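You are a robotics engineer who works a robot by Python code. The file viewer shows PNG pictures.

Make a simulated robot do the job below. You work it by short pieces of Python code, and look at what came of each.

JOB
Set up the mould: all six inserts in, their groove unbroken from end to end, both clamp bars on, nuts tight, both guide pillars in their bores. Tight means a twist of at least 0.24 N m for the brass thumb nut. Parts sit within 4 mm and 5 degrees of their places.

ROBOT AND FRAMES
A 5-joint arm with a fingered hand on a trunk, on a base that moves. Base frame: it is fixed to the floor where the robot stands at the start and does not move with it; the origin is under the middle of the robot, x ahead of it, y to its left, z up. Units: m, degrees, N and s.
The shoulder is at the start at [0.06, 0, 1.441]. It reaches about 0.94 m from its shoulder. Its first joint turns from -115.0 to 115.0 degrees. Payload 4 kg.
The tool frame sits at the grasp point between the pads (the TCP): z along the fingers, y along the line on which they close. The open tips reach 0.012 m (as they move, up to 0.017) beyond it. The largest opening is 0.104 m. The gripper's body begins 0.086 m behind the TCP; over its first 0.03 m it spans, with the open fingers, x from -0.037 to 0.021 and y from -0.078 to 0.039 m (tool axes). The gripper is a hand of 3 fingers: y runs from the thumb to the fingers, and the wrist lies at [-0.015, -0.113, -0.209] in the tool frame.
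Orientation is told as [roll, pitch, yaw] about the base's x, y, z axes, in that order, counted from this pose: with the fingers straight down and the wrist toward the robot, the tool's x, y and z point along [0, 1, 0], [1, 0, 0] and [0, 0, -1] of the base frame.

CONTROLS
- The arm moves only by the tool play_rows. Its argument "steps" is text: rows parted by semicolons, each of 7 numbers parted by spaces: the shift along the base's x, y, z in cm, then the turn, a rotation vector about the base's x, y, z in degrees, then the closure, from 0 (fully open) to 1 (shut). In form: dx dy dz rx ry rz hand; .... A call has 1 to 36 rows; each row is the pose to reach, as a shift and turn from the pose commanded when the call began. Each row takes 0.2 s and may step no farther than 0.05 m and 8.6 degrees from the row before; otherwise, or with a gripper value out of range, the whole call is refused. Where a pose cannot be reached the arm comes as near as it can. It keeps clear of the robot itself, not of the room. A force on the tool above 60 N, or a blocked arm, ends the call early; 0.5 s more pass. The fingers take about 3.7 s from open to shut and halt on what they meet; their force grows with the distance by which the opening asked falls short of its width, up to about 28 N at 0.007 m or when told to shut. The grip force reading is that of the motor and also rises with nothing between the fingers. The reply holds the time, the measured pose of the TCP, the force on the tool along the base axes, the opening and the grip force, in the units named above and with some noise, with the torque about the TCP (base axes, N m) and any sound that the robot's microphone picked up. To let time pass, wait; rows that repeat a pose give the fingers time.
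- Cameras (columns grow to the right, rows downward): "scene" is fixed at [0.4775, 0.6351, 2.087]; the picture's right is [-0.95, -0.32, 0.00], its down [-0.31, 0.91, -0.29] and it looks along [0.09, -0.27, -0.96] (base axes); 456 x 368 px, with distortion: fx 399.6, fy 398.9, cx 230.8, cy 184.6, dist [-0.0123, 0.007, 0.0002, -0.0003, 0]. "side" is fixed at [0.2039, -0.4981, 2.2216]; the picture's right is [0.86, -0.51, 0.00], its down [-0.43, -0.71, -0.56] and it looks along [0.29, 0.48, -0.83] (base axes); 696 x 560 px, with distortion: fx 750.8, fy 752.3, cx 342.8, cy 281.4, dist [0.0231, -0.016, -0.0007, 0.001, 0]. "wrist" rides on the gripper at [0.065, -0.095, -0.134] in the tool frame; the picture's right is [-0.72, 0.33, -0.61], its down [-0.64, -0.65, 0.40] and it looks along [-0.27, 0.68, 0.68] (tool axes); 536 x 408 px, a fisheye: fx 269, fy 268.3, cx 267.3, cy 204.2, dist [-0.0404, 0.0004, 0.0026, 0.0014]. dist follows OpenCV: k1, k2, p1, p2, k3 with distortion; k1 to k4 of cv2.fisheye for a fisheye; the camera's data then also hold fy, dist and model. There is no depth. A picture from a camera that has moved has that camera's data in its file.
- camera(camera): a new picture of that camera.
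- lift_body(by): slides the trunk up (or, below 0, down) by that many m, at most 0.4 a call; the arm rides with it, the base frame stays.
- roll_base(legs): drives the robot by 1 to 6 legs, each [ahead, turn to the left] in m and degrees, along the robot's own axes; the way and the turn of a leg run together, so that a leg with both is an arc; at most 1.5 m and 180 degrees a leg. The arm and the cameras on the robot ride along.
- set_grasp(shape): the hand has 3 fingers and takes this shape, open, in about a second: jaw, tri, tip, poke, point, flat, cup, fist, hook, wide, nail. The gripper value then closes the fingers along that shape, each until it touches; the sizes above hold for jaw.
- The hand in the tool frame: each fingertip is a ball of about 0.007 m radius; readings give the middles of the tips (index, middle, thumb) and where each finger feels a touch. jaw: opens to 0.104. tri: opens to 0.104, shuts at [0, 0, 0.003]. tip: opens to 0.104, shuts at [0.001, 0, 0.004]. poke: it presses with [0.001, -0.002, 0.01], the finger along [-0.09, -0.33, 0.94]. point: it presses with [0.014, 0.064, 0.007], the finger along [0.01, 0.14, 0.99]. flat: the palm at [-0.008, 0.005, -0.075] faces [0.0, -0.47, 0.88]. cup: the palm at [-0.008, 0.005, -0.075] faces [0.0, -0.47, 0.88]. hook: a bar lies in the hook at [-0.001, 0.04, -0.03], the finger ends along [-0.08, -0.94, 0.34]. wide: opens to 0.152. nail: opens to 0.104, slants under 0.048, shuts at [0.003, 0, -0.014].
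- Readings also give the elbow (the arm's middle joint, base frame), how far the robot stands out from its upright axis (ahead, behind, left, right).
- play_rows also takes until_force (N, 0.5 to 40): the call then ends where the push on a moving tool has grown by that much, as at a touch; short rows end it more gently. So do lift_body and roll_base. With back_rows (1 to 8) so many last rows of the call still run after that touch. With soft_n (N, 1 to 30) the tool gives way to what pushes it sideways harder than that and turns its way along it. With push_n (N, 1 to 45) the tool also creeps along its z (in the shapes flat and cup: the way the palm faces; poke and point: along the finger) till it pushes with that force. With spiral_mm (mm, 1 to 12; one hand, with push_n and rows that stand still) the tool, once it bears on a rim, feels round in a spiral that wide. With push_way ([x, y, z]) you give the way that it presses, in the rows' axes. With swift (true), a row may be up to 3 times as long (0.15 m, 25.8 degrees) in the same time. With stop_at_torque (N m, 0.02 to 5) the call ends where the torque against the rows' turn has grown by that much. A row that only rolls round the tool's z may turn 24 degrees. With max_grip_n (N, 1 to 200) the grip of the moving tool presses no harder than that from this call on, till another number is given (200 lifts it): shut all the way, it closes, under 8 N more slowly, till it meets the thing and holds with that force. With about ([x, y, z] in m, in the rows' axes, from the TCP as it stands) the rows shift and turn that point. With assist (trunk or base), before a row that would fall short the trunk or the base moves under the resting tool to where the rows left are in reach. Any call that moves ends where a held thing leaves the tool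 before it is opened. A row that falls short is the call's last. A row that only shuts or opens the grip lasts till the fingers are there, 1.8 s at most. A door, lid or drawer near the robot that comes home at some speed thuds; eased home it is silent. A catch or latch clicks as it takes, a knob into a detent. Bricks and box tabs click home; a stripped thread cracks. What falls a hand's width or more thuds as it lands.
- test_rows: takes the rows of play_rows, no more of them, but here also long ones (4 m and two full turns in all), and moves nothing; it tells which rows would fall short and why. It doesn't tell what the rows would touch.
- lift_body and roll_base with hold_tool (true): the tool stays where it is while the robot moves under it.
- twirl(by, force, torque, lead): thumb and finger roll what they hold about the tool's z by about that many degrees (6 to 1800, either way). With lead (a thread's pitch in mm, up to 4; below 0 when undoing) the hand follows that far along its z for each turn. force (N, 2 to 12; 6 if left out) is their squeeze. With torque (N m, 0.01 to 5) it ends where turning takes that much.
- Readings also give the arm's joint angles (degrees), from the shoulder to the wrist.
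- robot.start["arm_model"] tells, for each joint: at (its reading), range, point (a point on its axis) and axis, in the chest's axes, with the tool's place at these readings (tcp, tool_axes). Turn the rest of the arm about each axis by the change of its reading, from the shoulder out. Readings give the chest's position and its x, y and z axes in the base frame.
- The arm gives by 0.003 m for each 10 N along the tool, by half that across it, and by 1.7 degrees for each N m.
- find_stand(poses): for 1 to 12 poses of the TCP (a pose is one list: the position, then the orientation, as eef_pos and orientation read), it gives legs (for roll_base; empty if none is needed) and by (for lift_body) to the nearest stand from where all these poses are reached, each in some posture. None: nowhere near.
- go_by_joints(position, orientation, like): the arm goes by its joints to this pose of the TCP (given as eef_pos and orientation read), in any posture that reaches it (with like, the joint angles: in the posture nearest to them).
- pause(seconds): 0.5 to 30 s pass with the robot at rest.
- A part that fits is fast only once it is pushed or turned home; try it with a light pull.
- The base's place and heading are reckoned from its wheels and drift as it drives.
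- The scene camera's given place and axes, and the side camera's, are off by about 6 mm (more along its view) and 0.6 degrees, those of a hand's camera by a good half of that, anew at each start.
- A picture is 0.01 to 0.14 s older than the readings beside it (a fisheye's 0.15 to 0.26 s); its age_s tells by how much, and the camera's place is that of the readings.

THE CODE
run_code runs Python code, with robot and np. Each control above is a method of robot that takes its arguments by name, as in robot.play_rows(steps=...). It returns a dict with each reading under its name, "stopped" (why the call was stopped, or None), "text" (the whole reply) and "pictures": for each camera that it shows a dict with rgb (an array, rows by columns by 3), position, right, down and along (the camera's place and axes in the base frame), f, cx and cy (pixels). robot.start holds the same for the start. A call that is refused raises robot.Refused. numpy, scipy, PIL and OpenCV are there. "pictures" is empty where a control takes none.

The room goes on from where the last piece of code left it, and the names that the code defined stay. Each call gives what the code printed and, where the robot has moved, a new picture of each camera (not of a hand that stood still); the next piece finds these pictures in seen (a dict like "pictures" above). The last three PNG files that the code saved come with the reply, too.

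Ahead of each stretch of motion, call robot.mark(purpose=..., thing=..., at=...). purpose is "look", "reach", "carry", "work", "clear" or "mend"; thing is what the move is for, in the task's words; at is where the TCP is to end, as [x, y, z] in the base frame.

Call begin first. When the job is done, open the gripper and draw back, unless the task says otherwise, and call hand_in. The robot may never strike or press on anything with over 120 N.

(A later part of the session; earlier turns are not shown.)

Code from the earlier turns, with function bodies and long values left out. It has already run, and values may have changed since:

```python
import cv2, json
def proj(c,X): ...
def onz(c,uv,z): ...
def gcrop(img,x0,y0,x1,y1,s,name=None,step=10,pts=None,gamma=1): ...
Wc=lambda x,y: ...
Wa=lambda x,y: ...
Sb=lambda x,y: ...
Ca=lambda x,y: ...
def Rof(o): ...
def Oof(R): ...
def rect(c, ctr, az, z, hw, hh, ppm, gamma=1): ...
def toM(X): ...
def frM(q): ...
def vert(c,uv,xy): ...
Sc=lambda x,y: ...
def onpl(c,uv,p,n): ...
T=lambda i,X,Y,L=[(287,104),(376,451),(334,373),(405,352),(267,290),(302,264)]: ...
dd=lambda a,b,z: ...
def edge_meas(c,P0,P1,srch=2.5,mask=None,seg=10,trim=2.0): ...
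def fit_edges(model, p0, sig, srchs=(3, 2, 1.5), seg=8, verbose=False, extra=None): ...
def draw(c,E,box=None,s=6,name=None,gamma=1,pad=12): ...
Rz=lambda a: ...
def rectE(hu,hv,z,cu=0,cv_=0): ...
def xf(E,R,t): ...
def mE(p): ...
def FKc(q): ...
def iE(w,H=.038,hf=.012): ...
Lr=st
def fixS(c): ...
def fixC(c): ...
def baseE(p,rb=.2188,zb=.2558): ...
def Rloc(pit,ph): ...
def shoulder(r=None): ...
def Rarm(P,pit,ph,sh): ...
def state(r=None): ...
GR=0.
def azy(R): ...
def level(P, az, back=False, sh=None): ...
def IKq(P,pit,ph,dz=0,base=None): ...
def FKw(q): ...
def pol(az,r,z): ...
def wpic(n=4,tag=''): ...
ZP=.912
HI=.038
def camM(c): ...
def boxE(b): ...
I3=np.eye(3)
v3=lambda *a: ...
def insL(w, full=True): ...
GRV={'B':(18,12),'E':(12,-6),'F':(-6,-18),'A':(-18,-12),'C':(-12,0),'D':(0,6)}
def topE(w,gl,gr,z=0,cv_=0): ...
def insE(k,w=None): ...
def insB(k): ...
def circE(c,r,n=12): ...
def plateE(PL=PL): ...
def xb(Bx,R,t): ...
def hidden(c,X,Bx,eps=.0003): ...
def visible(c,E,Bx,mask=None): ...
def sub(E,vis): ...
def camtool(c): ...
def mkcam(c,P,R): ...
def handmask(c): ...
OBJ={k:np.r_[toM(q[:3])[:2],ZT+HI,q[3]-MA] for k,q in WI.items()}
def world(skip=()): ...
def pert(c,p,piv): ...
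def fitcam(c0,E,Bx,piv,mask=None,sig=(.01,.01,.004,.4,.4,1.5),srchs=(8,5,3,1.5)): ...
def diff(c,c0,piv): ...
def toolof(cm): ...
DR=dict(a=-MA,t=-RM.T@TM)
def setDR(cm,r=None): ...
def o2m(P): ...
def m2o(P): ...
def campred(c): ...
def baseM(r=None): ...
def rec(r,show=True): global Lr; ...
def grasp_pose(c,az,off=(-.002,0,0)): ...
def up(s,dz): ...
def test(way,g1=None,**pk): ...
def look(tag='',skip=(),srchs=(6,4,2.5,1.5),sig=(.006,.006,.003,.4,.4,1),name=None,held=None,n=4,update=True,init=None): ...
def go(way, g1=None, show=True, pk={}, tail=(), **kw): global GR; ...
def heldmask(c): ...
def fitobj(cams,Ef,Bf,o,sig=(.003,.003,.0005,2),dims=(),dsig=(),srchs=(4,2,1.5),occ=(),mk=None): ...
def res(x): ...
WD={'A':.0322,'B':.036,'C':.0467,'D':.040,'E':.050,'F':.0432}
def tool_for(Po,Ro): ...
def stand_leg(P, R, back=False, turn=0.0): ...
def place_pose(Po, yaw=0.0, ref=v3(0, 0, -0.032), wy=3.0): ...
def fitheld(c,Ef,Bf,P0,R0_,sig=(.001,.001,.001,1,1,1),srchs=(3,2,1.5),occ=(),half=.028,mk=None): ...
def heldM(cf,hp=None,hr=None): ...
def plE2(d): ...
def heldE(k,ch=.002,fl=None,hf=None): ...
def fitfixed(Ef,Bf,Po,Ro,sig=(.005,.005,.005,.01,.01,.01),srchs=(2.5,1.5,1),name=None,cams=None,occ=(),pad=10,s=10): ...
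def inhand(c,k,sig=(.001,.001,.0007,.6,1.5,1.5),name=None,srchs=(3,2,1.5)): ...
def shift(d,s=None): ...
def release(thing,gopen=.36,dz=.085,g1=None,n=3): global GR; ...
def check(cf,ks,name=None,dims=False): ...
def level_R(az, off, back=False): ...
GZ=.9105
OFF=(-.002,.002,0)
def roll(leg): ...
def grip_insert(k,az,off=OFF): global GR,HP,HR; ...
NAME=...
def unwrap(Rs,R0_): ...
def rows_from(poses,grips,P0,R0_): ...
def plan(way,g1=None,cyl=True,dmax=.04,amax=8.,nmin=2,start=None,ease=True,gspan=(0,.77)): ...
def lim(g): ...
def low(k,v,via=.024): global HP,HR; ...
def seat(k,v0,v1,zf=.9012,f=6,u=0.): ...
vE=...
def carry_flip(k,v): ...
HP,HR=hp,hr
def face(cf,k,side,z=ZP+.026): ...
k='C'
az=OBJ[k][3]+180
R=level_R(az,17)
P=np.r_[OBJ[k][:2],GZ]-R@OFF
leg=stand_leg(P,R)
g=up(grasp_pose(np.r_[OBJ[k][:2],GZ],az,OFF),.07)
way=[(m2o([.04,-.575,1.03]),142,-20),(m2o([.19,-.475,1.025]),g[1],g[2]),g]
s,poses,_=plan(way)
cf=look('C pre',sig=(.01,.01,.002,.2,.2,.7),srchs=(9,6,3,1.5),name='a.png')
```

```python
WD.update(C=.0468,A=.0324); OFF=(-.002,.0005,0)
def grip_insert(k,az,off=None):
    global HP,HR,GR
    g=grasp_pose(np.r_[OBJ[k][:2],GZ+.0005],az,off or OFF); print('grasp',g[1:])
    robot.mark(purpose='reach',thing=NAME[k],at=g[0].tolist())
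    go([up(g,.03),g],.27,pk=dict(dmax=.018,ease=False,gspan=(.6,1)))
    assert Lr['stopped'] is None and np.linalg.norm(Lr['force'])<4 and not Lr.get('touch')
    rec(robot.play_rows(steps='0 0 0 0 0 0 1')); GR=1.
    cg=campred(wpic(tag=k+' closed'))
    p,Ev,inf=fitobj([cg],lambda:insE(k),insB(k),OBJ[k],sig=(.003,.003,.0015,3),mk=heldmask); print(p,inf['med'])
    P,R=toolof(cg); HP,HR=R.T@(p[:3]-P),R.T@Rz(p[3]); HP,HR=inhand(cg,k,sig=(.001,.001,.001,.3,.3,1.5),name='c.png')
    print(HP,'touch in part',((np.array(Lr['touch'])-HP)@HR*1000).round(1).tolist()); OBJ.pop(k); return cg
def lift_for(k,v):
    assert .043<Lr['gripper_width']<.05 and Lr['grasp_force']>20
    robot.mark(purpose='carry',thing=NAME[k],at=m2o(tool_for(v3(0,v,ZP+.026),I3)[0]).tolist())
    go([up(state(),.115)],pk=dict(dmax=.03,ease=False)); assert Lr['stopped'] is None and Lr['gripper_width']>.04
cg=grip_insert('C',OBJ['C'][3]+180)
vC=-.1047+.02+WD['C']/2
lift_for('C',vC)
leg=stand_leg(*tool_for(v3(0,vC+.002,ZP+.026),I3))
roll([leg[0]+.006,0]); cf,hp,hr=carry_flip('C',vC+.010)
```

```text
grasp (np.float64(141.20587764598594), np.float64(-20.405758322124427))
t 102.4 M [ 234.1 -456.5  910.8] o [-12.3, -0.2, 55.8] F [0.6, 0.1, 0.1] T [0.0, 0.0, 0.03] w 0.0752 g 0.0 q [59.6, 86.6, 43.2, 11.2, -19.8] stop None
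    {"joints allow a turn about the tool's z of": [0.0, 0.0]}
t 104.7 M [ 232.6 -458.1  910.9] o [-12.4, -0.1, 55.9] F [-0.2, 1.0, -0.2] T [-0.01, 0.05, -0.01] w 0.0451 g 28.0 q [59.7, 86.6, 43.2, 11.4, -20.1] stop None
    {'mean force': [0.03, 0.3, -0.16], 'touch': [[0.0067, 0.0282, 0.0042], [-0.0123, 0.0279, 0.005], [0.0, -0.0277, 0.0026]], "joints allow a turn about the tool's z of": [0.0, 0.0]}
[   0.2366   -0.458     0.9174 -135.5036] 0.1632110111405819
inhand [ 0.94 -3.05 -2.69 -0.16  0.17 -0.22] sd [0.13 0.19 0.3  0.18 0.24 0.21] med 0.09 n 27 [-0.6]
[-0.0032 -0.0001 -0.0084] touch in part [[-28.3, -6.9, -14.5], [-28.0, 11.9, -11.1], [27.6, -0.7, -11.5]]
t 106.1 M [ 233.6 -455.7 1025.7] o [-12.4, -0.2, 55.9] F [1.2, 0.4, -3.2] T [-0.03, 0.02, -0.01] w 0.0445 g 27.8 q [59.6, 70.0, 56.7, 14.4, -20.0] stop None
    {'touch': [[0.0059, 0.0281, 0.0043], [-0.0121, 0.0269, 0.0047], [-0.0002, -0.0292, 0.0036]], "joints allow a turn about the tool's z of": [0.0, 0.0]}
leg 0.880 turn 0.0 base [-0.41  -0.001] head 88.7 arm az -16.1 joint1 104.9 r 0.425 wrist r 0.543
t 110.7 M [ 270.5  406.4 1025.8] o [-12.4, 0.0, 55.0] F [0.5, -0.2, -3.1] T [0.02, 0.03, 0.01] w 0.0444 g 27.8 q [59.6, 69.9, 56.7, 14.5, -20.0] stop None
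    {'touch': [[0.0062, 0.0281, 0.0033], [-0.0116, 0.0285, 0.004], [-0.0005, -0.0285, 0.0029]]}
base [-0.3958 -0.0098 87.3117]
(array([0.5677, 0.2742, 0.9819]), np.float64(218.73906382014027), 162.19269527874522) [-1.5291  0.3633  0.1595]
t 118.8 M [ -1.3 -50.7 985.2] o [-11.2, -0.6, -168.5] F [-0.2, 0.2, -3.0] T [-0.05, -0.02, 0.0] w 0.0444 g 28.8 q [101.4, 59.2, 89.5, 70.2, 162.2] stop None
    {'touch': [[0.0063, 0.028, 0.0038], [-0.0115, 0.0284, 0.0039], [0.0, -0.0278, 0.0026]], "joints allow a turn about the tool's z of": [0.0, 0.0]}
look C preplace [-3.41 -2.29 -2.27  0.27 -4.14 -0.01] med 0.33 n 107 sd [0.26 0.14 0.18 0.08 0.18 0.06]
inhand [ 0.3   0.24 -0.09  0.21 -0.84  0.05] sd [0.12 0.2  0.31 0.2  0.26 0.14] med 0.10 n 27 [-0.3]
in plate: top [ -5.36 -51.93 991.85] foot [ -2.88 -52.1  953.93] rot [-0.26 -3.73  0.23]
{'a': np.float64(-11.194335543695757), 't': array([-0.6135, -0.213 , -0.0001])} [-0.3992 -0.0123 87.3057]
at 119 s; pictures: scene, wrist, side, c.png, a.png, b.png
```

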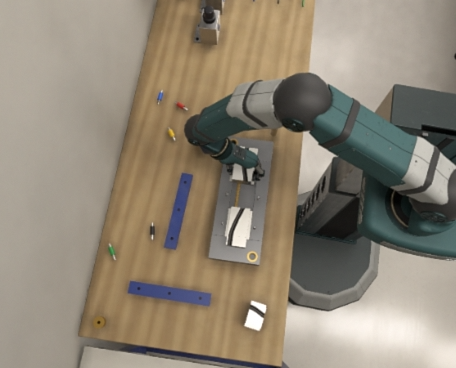

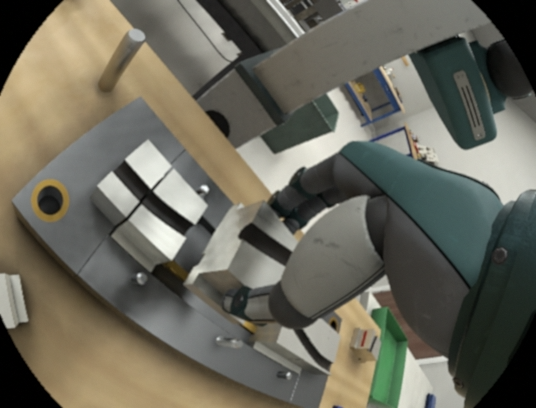

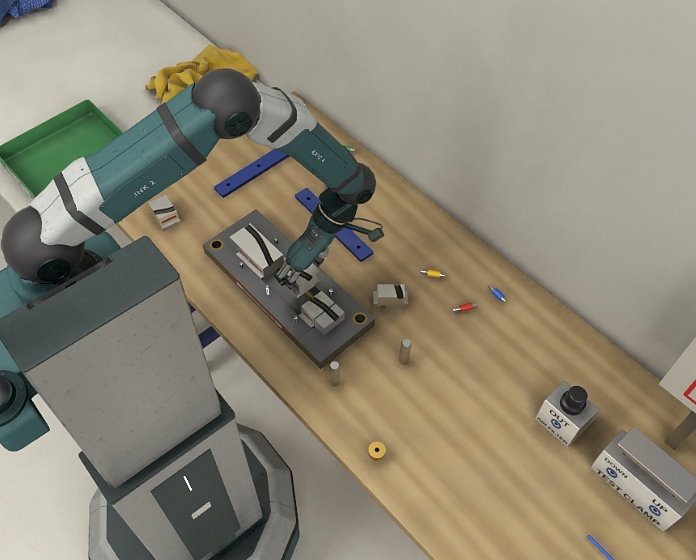

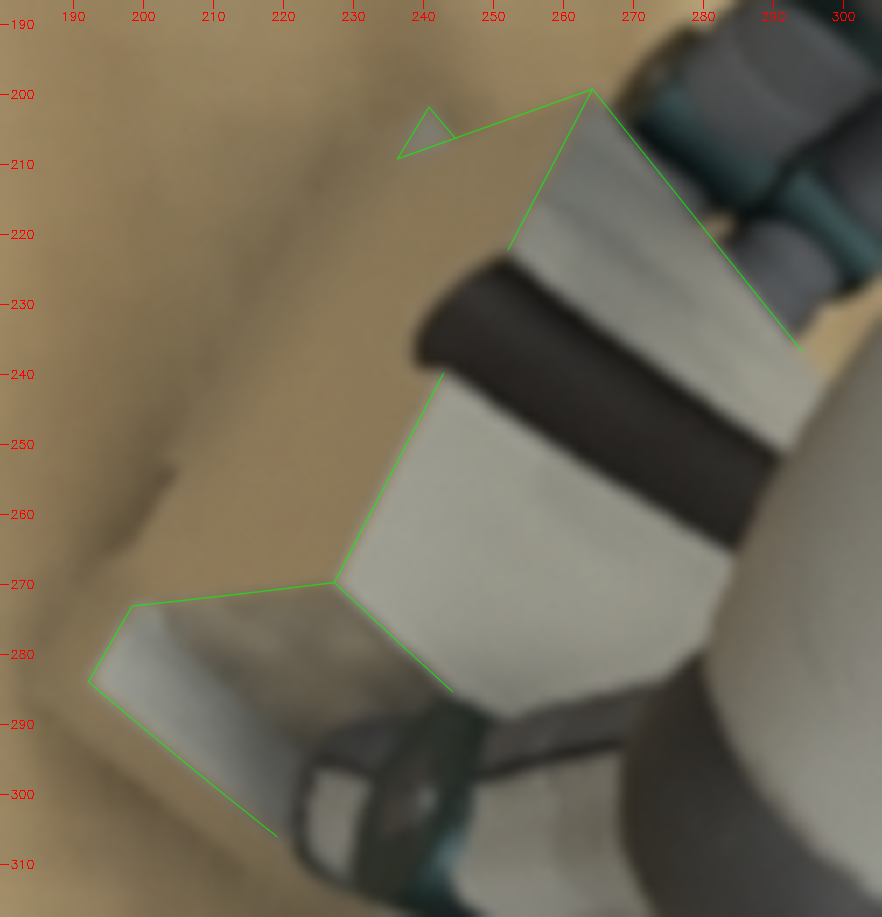

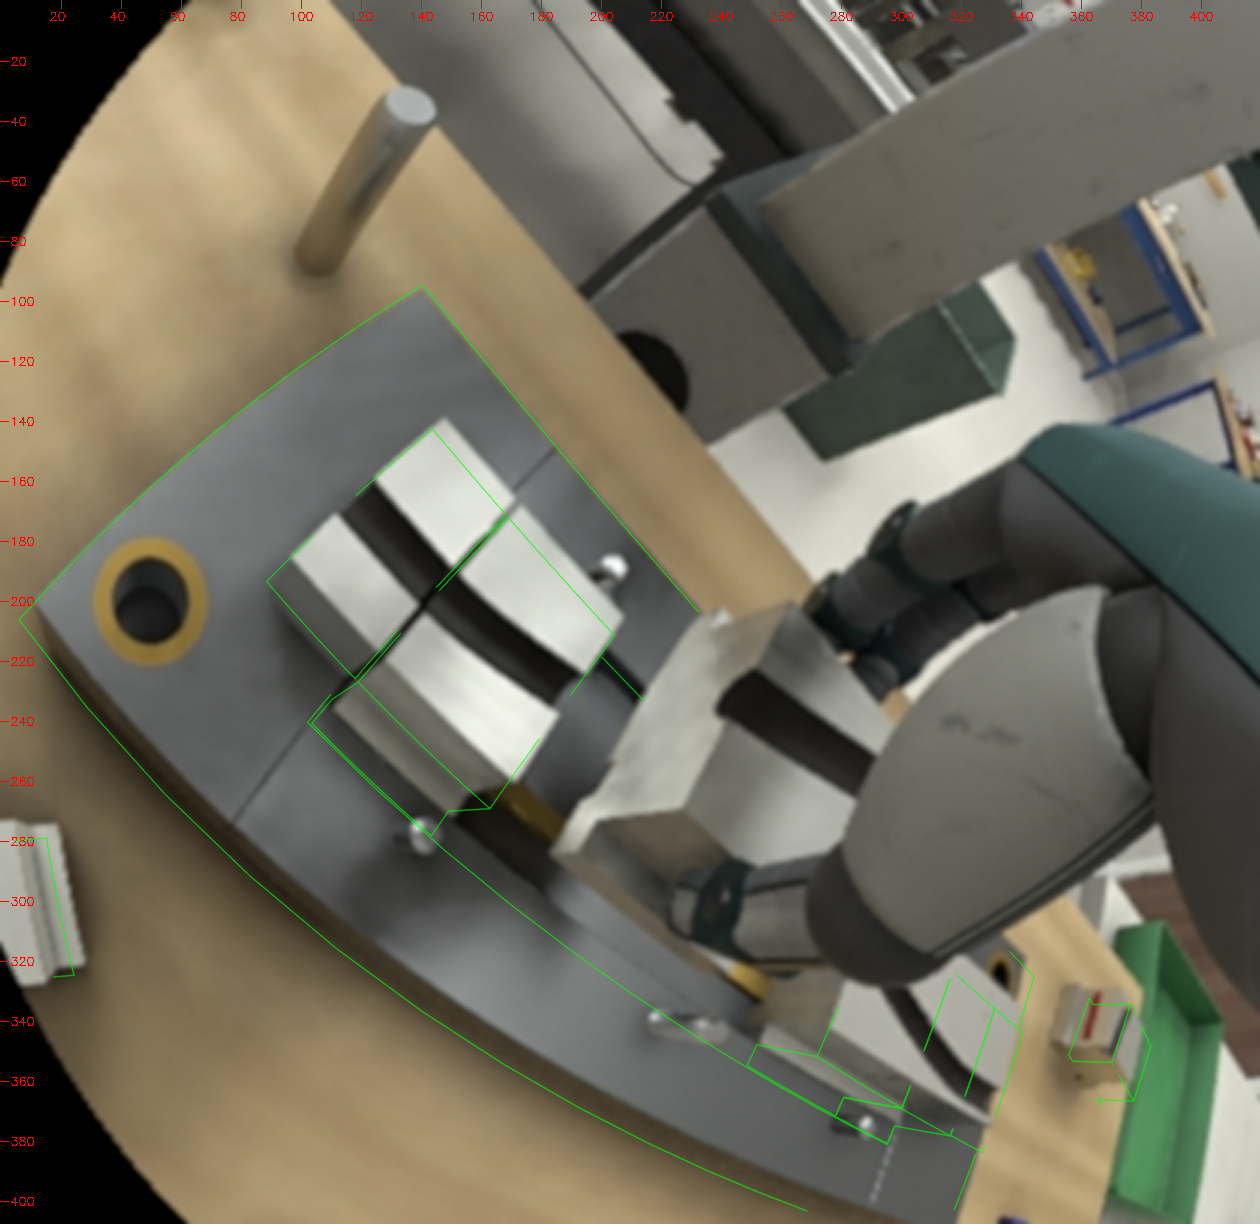

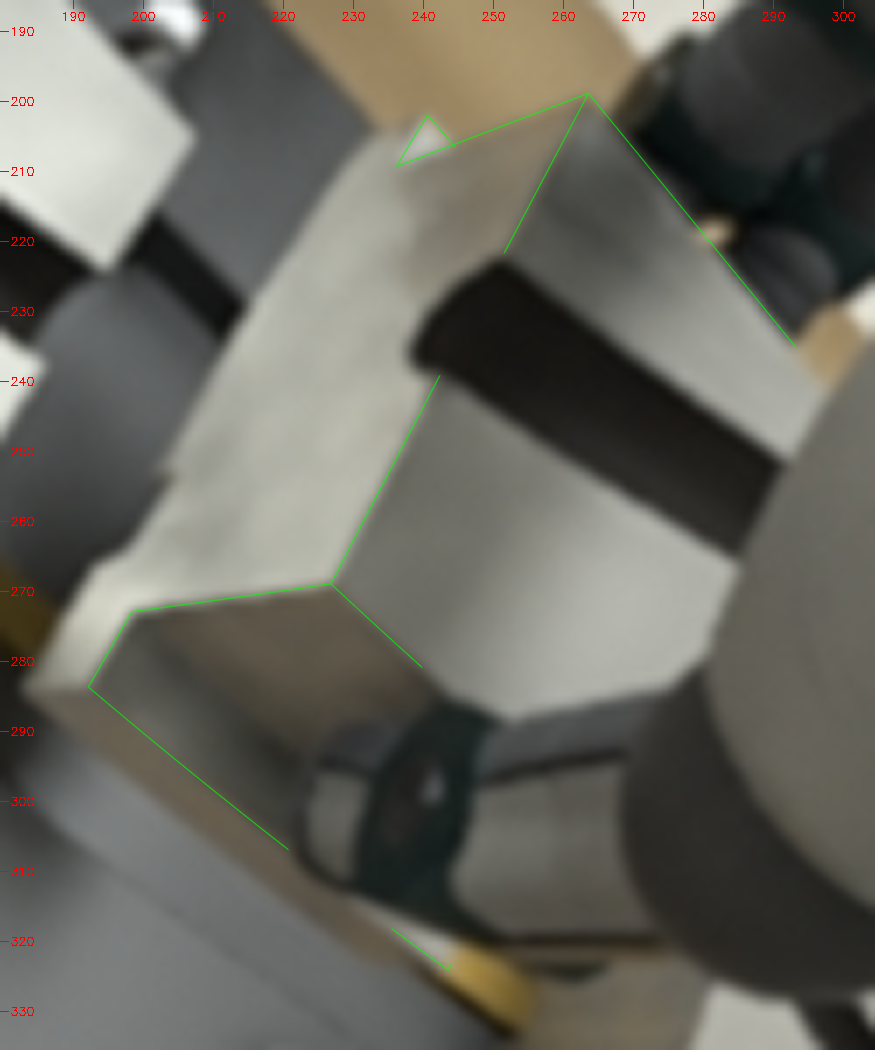

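```python
def coarse(c0,E,Bx,mask,rng=.018):
    Ev=sub(E,visible(c0,E,Bx,mask)); X=[];N=[]
    for a,b in Ev:
        L=np.linalg.norm(proj(c0,a)-proj(c0,b)); n=int(L//4)
        for t in (np.arange(n)+.5)/max(n,1):
            x=a+t*(b-a); d=proj(c0,x+(b-a)*.01)-proj(c0,x); d/=np.linalg.norm(d); X.append(x); N.append([-d[1],d[0]])
    X=np.array(X);N=np.array(N); im=cv2.GaussianBlur(c0['_f'],(0,0),.8); gx=cv2.Sobel(im,-1,1,0)/8; gy=cv2.Sobel(im,-1,0,1)/8; best=(-1,None); H,W=im.shape[:2]
    for dz in(-.002,0,.002):
        for du in np.arange(-rng,rng,.001):
            for dv in np.arange(-rng,rng,.001):
                uv=proj(c0,X-[du,dv,dz]); i=np.clip(uv[:,1].round().astype(int),0,H-1); j=np.clip(uv[:,0].round().astype(int),0,W-1)
                s=np.minimum(np.linalg.norm(gx[i,j]*N[:,:1]+gy[i,j]*N[:,1:],axis=1),25).mean()
                if s>best[0]: best=(s,v3(du,dv,dz,0,0,0))
    return best[1]
def look(tag='',skip=(),srchs=(4,3,2,1.3),sig=(.003,.003,.002,.2,.2,.7),name=None,held=None,n=4,update=True,far=False):
    c=wpic(n,tag); c0=campred(c); piv=o2m(Lr['eef_pos']); E,Bx=world(skip); c1=c0
    def hb(c): P,R=toolof(c); return [] if held is None else [(r,t,h+.002) for r,t,h in xb(held,R,P)]
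    if far: c1=pert(c0,coarse(c0,E,Bx+hb(c0),handmask(c)),piv)
    cf,Ev,inf=fitcam(c1,E,Bx+hb(c1),piv,handmask(c),sig,srchs); c['fit']=cf; cf['Ev']=Ev; d=diff(cf,c0,piv)
    print('look',tag,d,'med %.2f n %d'%(inf['med'],inf['n']),'sd',(inf['sd']*[1e3,1e3,1e3,1,1,1]).round(2))
    if name: draw(cf,Ev,box=(0,0,420,408),s=2,name=name)
    assert max(abs(d[3:5]))<1.1,'doubtful fit'
    if update: setDR(cf)
    return cf
def carry_flip(k,v):
    g=lim(place_pose(v3(0,v,.955+HI))); print(g,place_pose.err)
    s0=state(); mid=((s0[0]+g[0])/2*[1,1,0]+[0,0,1.03],180,(s0[2]+g[2])/2)
    way=[mid,g] if abs(g[1]-s0[1])>30 else [(g[0]+(s0[0]-g[0])*[.2,.2,.6],g[1],g[2]),g]
    assert test(way)
    go(way); cf=look(k+' preplace',skip='gh',held=xb(insB(k),HR,HP),far=True,name='a.png'); hp,hr=inhand(cf,k,name='b.png'); heldM(cf,hp,hr); print(DR,baseM()); return cf,hp,hr
DR['t'][2]=.0022
cf=look('C preplace',skip='gh',held=xb(insB('C'),HR,HP),far=True,name='a.png'); heldM(cf,hp,hr); print(DR,baseM()); face(cf,'D',1)
```

```text
look C preplace [12.37  0.65 -0.76  0.07 -0.04 -0.71] med 0.18 n 141 sd [0.08 0.1  0.11 0.04 0.07 0.03]
in plate: top [  7.67 -51.25 993.37] foot [  7.42 -51.55 955.37] rot [-0.46  0.37 -0.46]
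{'a': np.float64(-11.903617558047314), 't': array([-0.6031, -0.2048,  0.0014])} [-0.3863 -0.0067 86.5964]
D 1 [[-22.2, -83.3], [-13.5, -83.1], [11.2, -83.1], [17.2, -83.0], [23.2, -82.9]]
at 119 s; pictures: a.png
```

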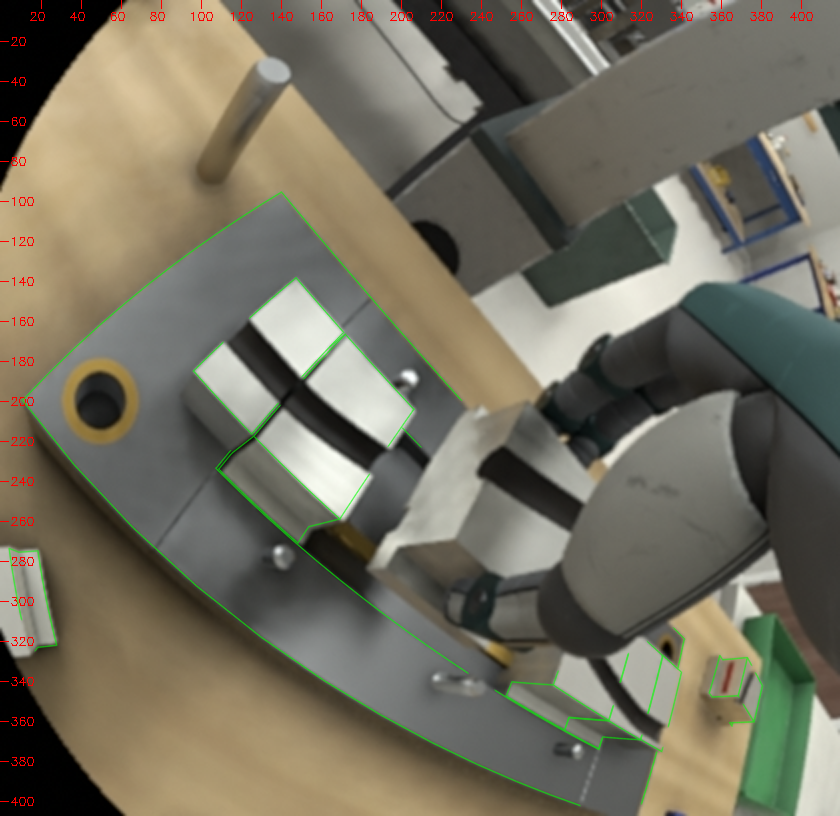

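```python
HP,HR=hp,hr; OBJ['D'][1]=-.1038
ft,rv,Po,Ro=low('C',-.056)
if abs(ft[0])<.002 and abs(rv[2])<1.6 and Lr['stopped'] is None:
    OBJ['D'][1]=-.1055
    Po=seat('C',-.0565,-.063)
```

```text
(np.float64(218.74409559197318), 160.1306417911419) [ 0.5627 -0.161  -0.0596]
t 121.1 M [  1.7 -57.7 942.9] o [-12.3, -0.3, -168.1] F [-0.3, -0.7, -2.9] T [0.0, 0.03, 0.02] w 0.0439 g 27.7 q [102.6, 64.1, 88.2, 66.6, 160.2] stop None
    {'touch': [[0.0073, 0.0285, 0.0036], [-0.0109, 0.0277, 0.004], [-0.0003, -0.0286, 0.0026]], "joints allow a turn about the tool's z of": [0.0, 0.0]}
look C low [-2.41  0.76  2.79  0.19  0.05 -0.05] med 0.14 n 137 sd [0.04 0.03 0.07 0.03 0.05 0.03]
inhand [ 0.35 -0.35 -0.16 -0.11  0.34 -0.53] sd [0.12 0.19 0.27 0.19 0.37 0.19] med 0.11 n 24 [-0.1]
in plate: top [ -0.45 -56.33 954.76] foot [ -0.55 -56.05 916.76] rot [0.43 0.15 0.42]
t 123.7 M [ -1.  -62.5 931.6] o [-12.5, 0.2, -168.7] F [-2.0, 0.9, -2.6] T [-0.01, 0.01, 0.03] w 0.0439 g 28.2 q [103.5, 66.4, 86.3, 65.8, 159.8] stop None
    {'touch': [[0.007, 0.0283, 0.0033], [-0.0117, 0.0283, 0.0041], [0.0, -0.0282, 0.0029]], "joints allow a turn about the tool's z of": [0.0, 0.0]}
look C down [ 0.82 -0.85 -1.87  0.09  0.12  0.04] med 0.14 n 128 sd [0.04 0.04 0.06 0.03 0.05 0.02]
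inhand [-0.36 -0.29  0.09 -0.31 -1.02  1.35] sd [0.16 0.17 0.27 0.26 0.52 0.23] med 0.15 n 25 [-1.]
in plate: top [  0.33 -62.39 938.78] foot [  0.15 -61.37 900.79] rot [ 1.54  0.3  -1.39]
at 124 s; pictures: scene, wrist, side, b.png, a.png
```

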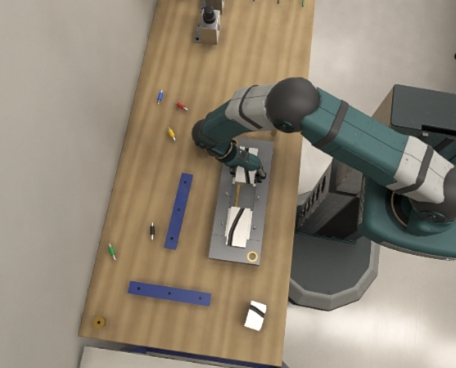

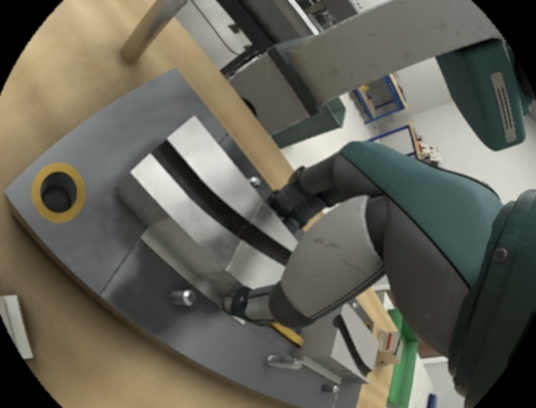

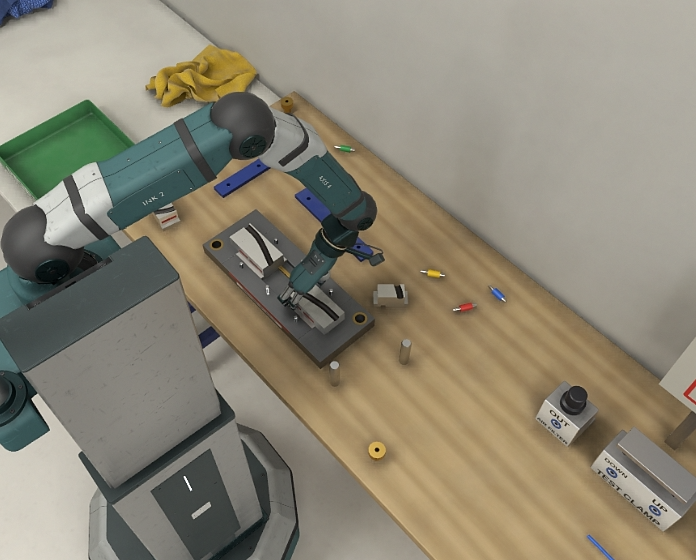

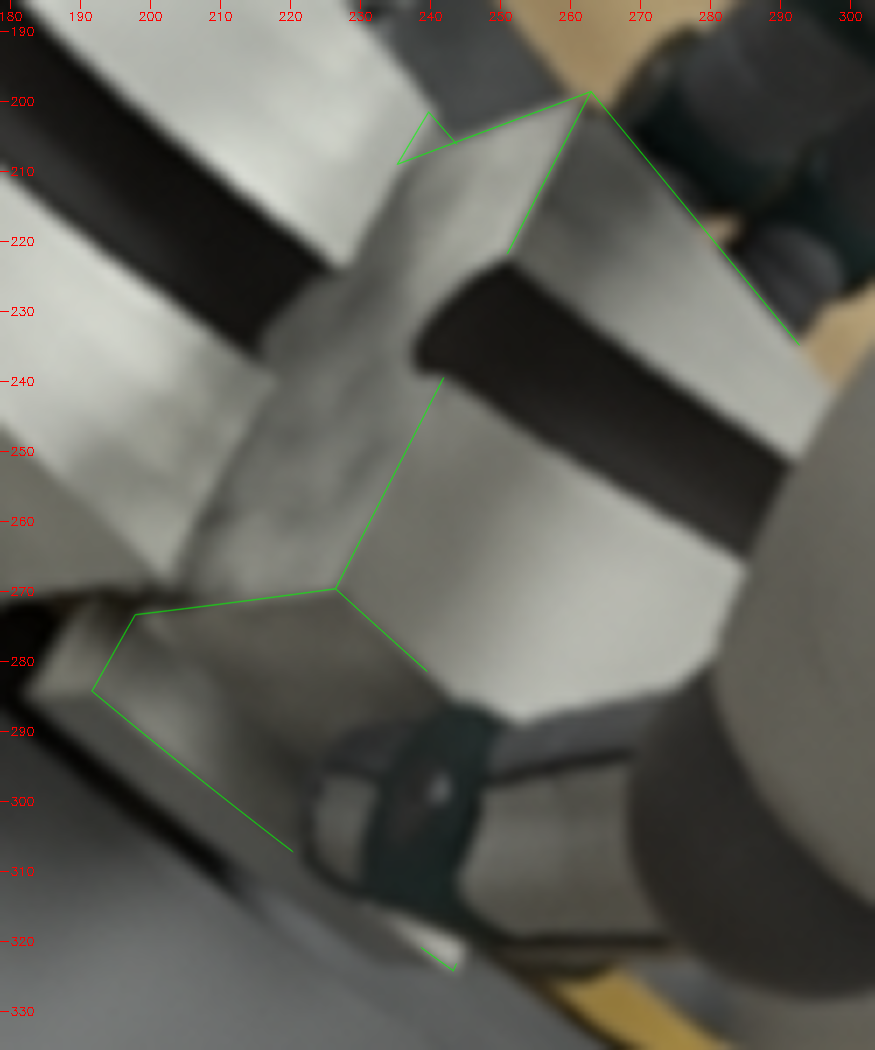

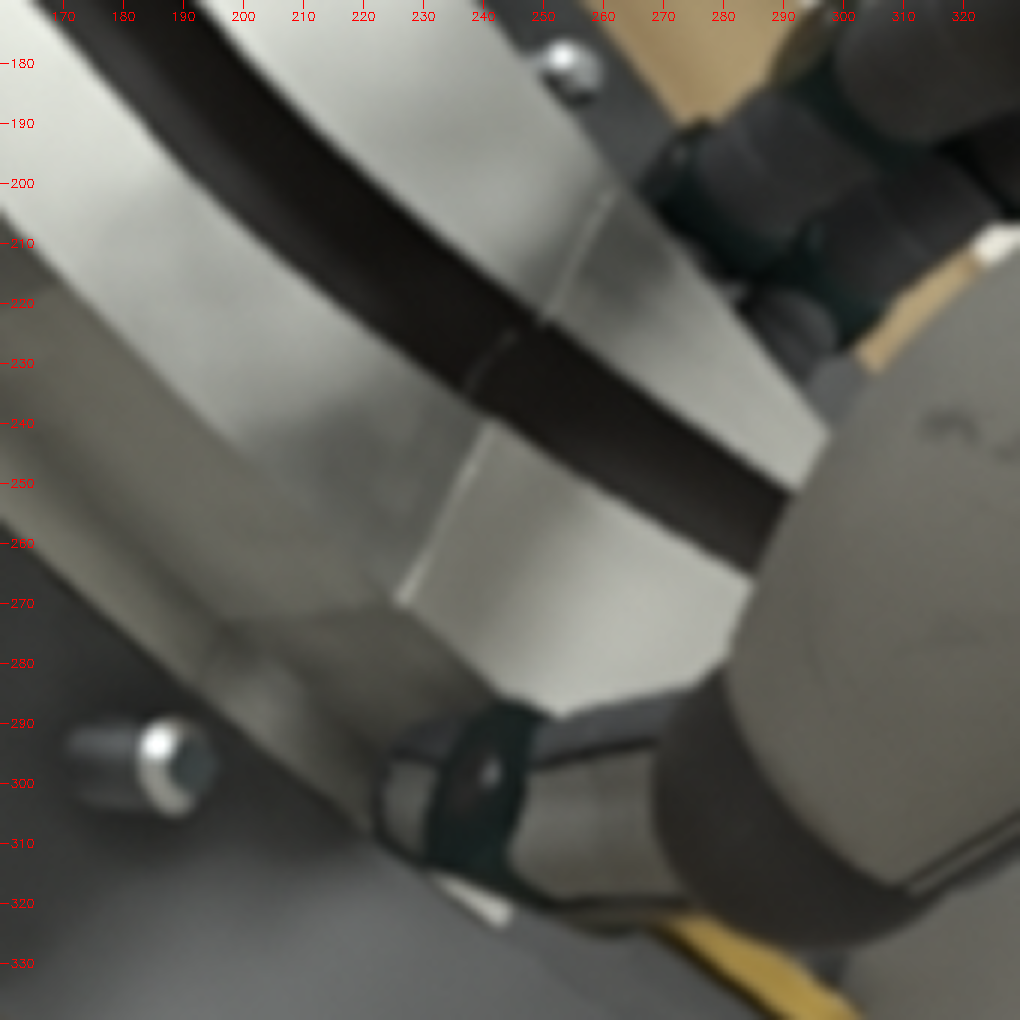

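```python
release(NAME['C'],g1=.2)
OBJ['D']=v3(0,-.1056,ZP+.026,0); OBJ['C']=v3(0,-.0622,ZP+.026,0)
cf=look('C left',skip='CFgh'); gcrop(cf['rgb'],60,130,330,390,4,'c.png'); face(cf,'C',1); face(cf,'E',-1)
k='A'; az=OBJ[k][3]-180; OFA=(-.004,.0005,0); R=level_R(az,-19.5); P=np.r_[OBJ[k][:2],GZ]-R@OFA
leg=stand_leg(P,R)
robot.mark(purpose='reach',thing=NAME[k],at=m2o(P).tolist())
roll(leg)
g=up(grasp_pose(np.r_[OBJ[k][:2],GZ],az,OFA),.07); print(g,IKq(*g))
s0=state(); mid=((s0[0]+g[0])/2*[1,1,0]+[0,0,1.03],180,(s0[2]+g[2])/2); print(IKq(*mid))
if test([mid,g]):
    go([mid,g]); cf=look('A pre',far=True,name='a.png'); check(cf,'A','b.png',True); print(DR,baseM())
```

```text
t 126.1 M [   0.1  -63.6 1014.5] o [-12.5, 0.3, -168.7] F [0.2, -0.3, 0.0] T [0.04, -0.02, -0.03] w 0.0844 g 0.0 q [103.5, 54.4, 92.7, 71.3, 159.7] stop None
    {"joints allow a turn about the tool's z of": [0.0, 0.0]}
look C left [-0.57 -0.17  0.29  0.11 -0.11  0.05] med 0.13 n 124 sd [0.12 0.12 0.14 0.05 0.07 0.03]
C 1 [[-23.5, -38.8], [0.5, -38.6], [7.8, -38.7], [15.1, -38.6], [22.4, -38.6]]
E -1 []
leg -0.028 turn 0.0 base [-0.39  -0.036] head 86.6 arm az -22.7 joint1 109.4 r 0.565 wrist r 0.435
t 127.5 M [  -2.2  -90.7 1014.5] o [-12.5, 0.2, -168.7] F [0.3, 0.1, 0.5] T [-0.02, 0.0, 0.03] w 0.0844 g 0.1 q [103.4, 54.5, 92.7, 71.3, 159.8] stop None
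base [-0.3951 -0.0322 86.8375]
(array([0.7266, 0.1911, 0.9789]), np.float64(140.3529279083532), np.float64(24.575360118523662)) (array([109.7199,  53.7101, 108.4149, -21.772 ,  24.5754]), np.float64(4.369542206762318e-15))
(array([109.6488,  43.3696, 106.3942,  30.2362,  92.1546]), np.float64(3.070200027825472e-09))
t 132.4 M [ 146.  -169.   982.6] o [15.5, 0.3, -30.5] F [0.2, -0.3, -0.5] T [0.0, 0.0, -0.02] w 0.0844 g 0.0 q [109.7, 53.3, 108.8, -21.5, 24.8] stop None
    {"joints allow a turn about the tool's z of": [0.0, 0.0]}
look A pre [-0.57  3.31  1.74 -0.24  0.37  0.01] med 0.09 n 54 sd [0.19 0.24 0.25 0.13 0.15 0.05]
A [ 142.51 -170.55  920.87  137.7    32.29] sd [0.24 0.38 0.85 0.23 0.27] med 0.07
{'a': np.float64(-11.848132227147754), 't': array([-0.6057, -0.2024,  0.0044])} [-0.3957 -0.029  86.8519]
at 132 s; pictures: scene, wrist, side, c.png, a.png, b.png
```

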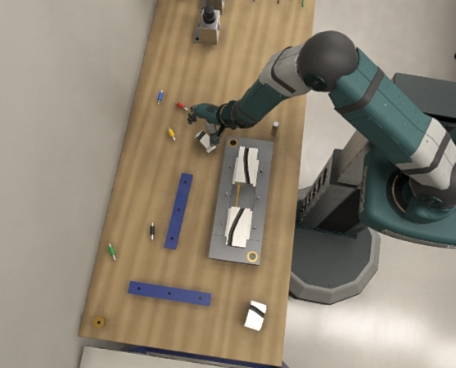

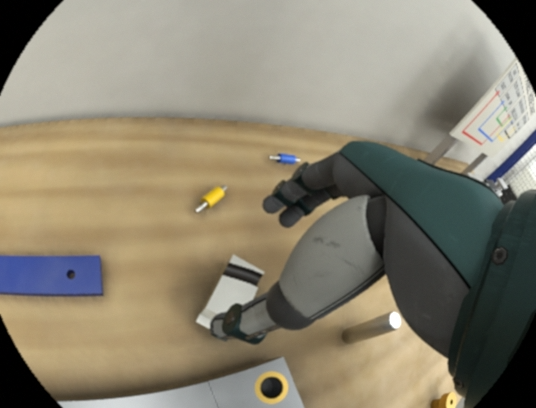

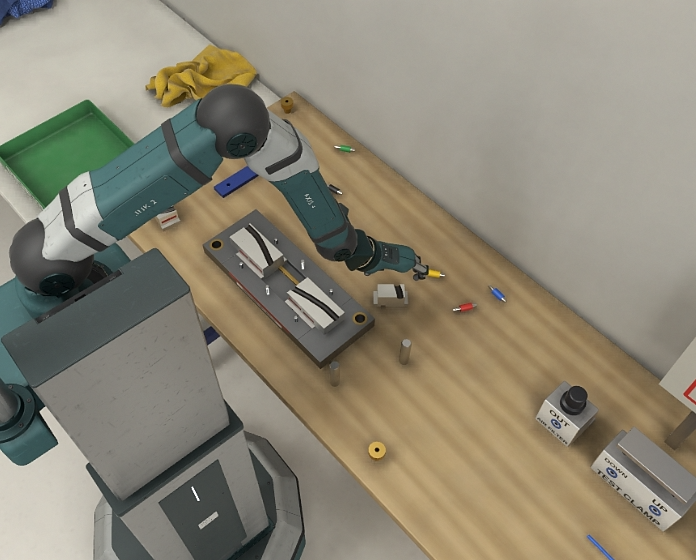

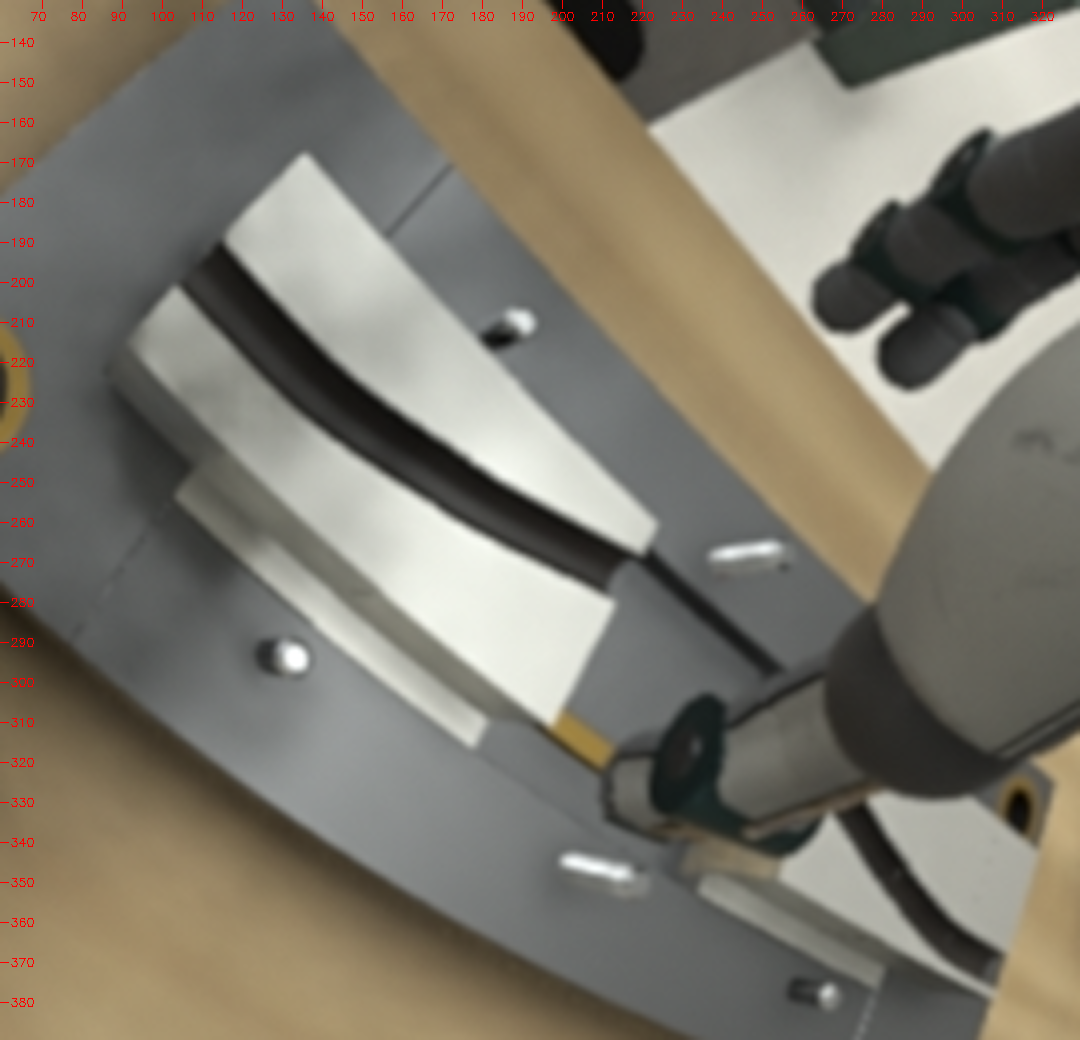

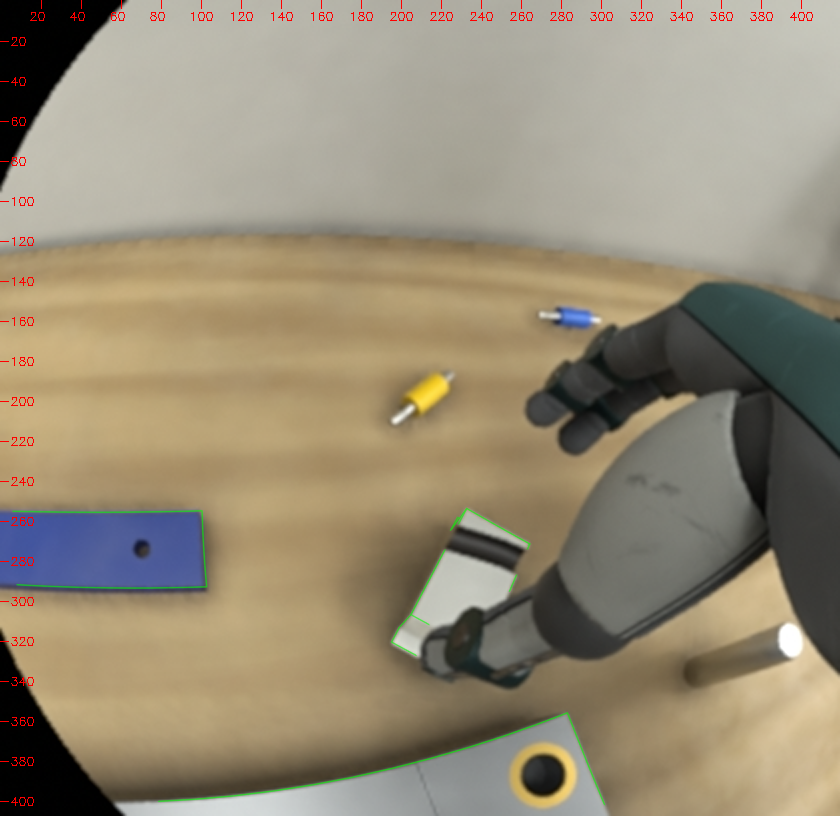

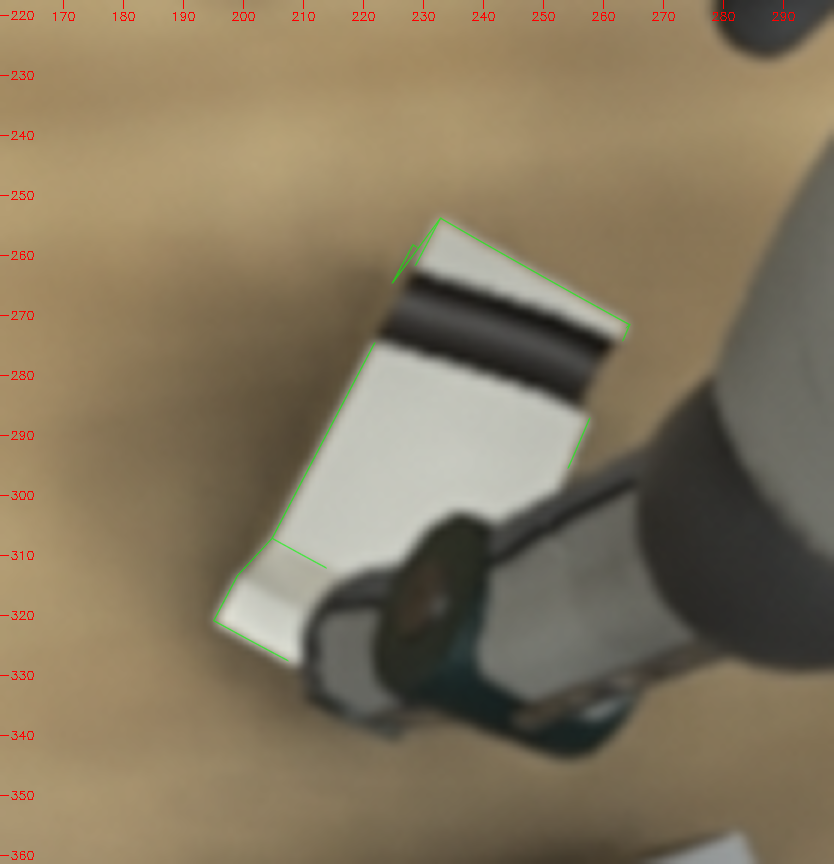

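```python
cg=grip_insert('A',OBJ['A'][3]-180,OFA)
vA=-.0387+WD['A']/2
assert .043<Lr['gripper_width']<.05 and Lr['grasp_force']>20
robot.mark(purpose='carry',thing=NAME['A'],at=m2o(tool_for(v3(0,vA,ZP+.026),I3)[0]).tolist())
go([up(state(),.125)],pk=dict(dmax=.03,ease=False)); assert Lr['gripper_width']>.04
leg=stand_leg(*tool_for(v3(0,vA+.002,ZP+.026),I3))
roll(leg); cf,hp,hr=carry_flip('A',vA+.008)
```

```text
grasp (np.float64(140.40469714848876), np.float64(24.343839683748115))
t 133.9 M [ 144.1 -167.7  911.1] o [15.3, 0.0, -30.5] F [-0.6, -0.2, -0.2] T [0.0, -0.05, 0.01] w 0.0728 g 0.1 q [109.9, 64.8, 102.2, -26.6, 24.3] stop None
    {"joints allow a turn about the tool's z of": [0.0, 0.0]}
t 135.6 M [ 144.1 -167.6  911.2] o [15.2, -0.1, -30.3] F [0.3, 0.0, 0.1] T [0.02, 0.04, 0.0] w 0.046 g 28.0 q [109.9, 64.8, 102.3, -26.7, 24.4] stop None
    {'mean force': [0.11, -0.07, 0.0], 'touch': [[0.0059, 0.0283, 0.0032], [-0.0111, 0.028, 0.004], [-0.0004, -0.0277, 0.0032]], "joints allow a turn about the tool's z of": [0.0, 0.0]}
[  0.1414  -0.1698   0.9212 138.0654] 0.07833050666902738
inhand [-0.04  0.06  0.13 -0.11  0.16 -0.11] sd [0.13 0.23 0.33 0.25 0.26 0.21] med 0.07 n 20 [-1.3]
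[-0.0008 -0.0004 -0.0104] touch in part [[-28.8, -9.9, -11.4], [-28.4, 6.3, -16.6], [27.3, -4.1, -13.0]]
t 137.3 M [ 144.1 -168.  1036.9] o [15.2, -0.1, -30.3] F [-0.7, 0.4, -1.4] T [0.0, 0.01, 0.01] w 0.0451 g 27.8 q [109.9, 45.4, 112.2, -17.3, 24.4] stop None
    {'touch': [[0.0064, 0.0269, 0.0039], [-0.0104, 0.0273, 0.0036], [-0.0001, -0.029, 0.0026]], "joints allow a turn about the tool's z of": [0.0, 0.0]}
leg -0.161 turn 0.0 base [-0.405 -0.19 ] head 86.9 arm az 18.7 joint1 68.1 r 0.415 wrist r 0.543
t 139.2 M [ 138.2 -324.6 1034.7] o [15.3, -0.2, -30.0] F [0.3, 0.4, -2.2] T [-0.02, -0.05, 0.02] w 0.0451 g 28.1 q [109.9, 45.4, 112.2, -17.4, 24.4] stop None
    {'touch': [[0.0061, 0.0267, 0.0037], [-0.0114, 0.0269, 0.0043], [0.0007, -0.0291, 0.0027]]}
base [-0.403  -0.189  87.4519]
(array([0.5544, 0.3049, 0.9788]), np.float64(219.49316017732903), -154.93286922429033) [-0.5857 -0.211   0.062 ]
t 146.5 M [ -0.8 -17.4 984.9] o [16.0, 0.5, -168.5] F [0.1, -0.6, -2.8] T [-0.03, -0.02, 0.0] w 0.0449 g 28.1 q [67.2, 62.3, 84.8, 72.3, -154.2] stop None
    {'touch': [[0.0065, 0.0278, 0.0044], [-0.0111, 0.0279, 0.0041], [-0.0003, -0.0281, 0.0034]], "joints allow a turn about the tool's z of": [0.0, 0.0]}
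look A preplace [-0.64 -3.75 -0.87  0.16 -0.06 -0.14] med 0.18 n 140 sd [0.09 0.1  0.09 0.04 0.08 0.03]
inhand [-0.27 -0.09  0.08 -0.44 -1.93  0.6 ] sd [0.16 0.25 0.38 0.35 0.33 0.19] med 0.11 n 20 [-0.6]
in plate: top [ -0.97 -17.31 993.69] foot [ -0.78 -16.56 955.69] rot [ 1.13 -0.27 -0.88]
{'a': np.float64(-11.985069419438998), 't': array([-0.6068, -0.2047,  0.0035])} [-0.404  -0.1918 87.3149]
at 147 s; pictures: scene, wrist, side, c.png, a.png, b.png
```

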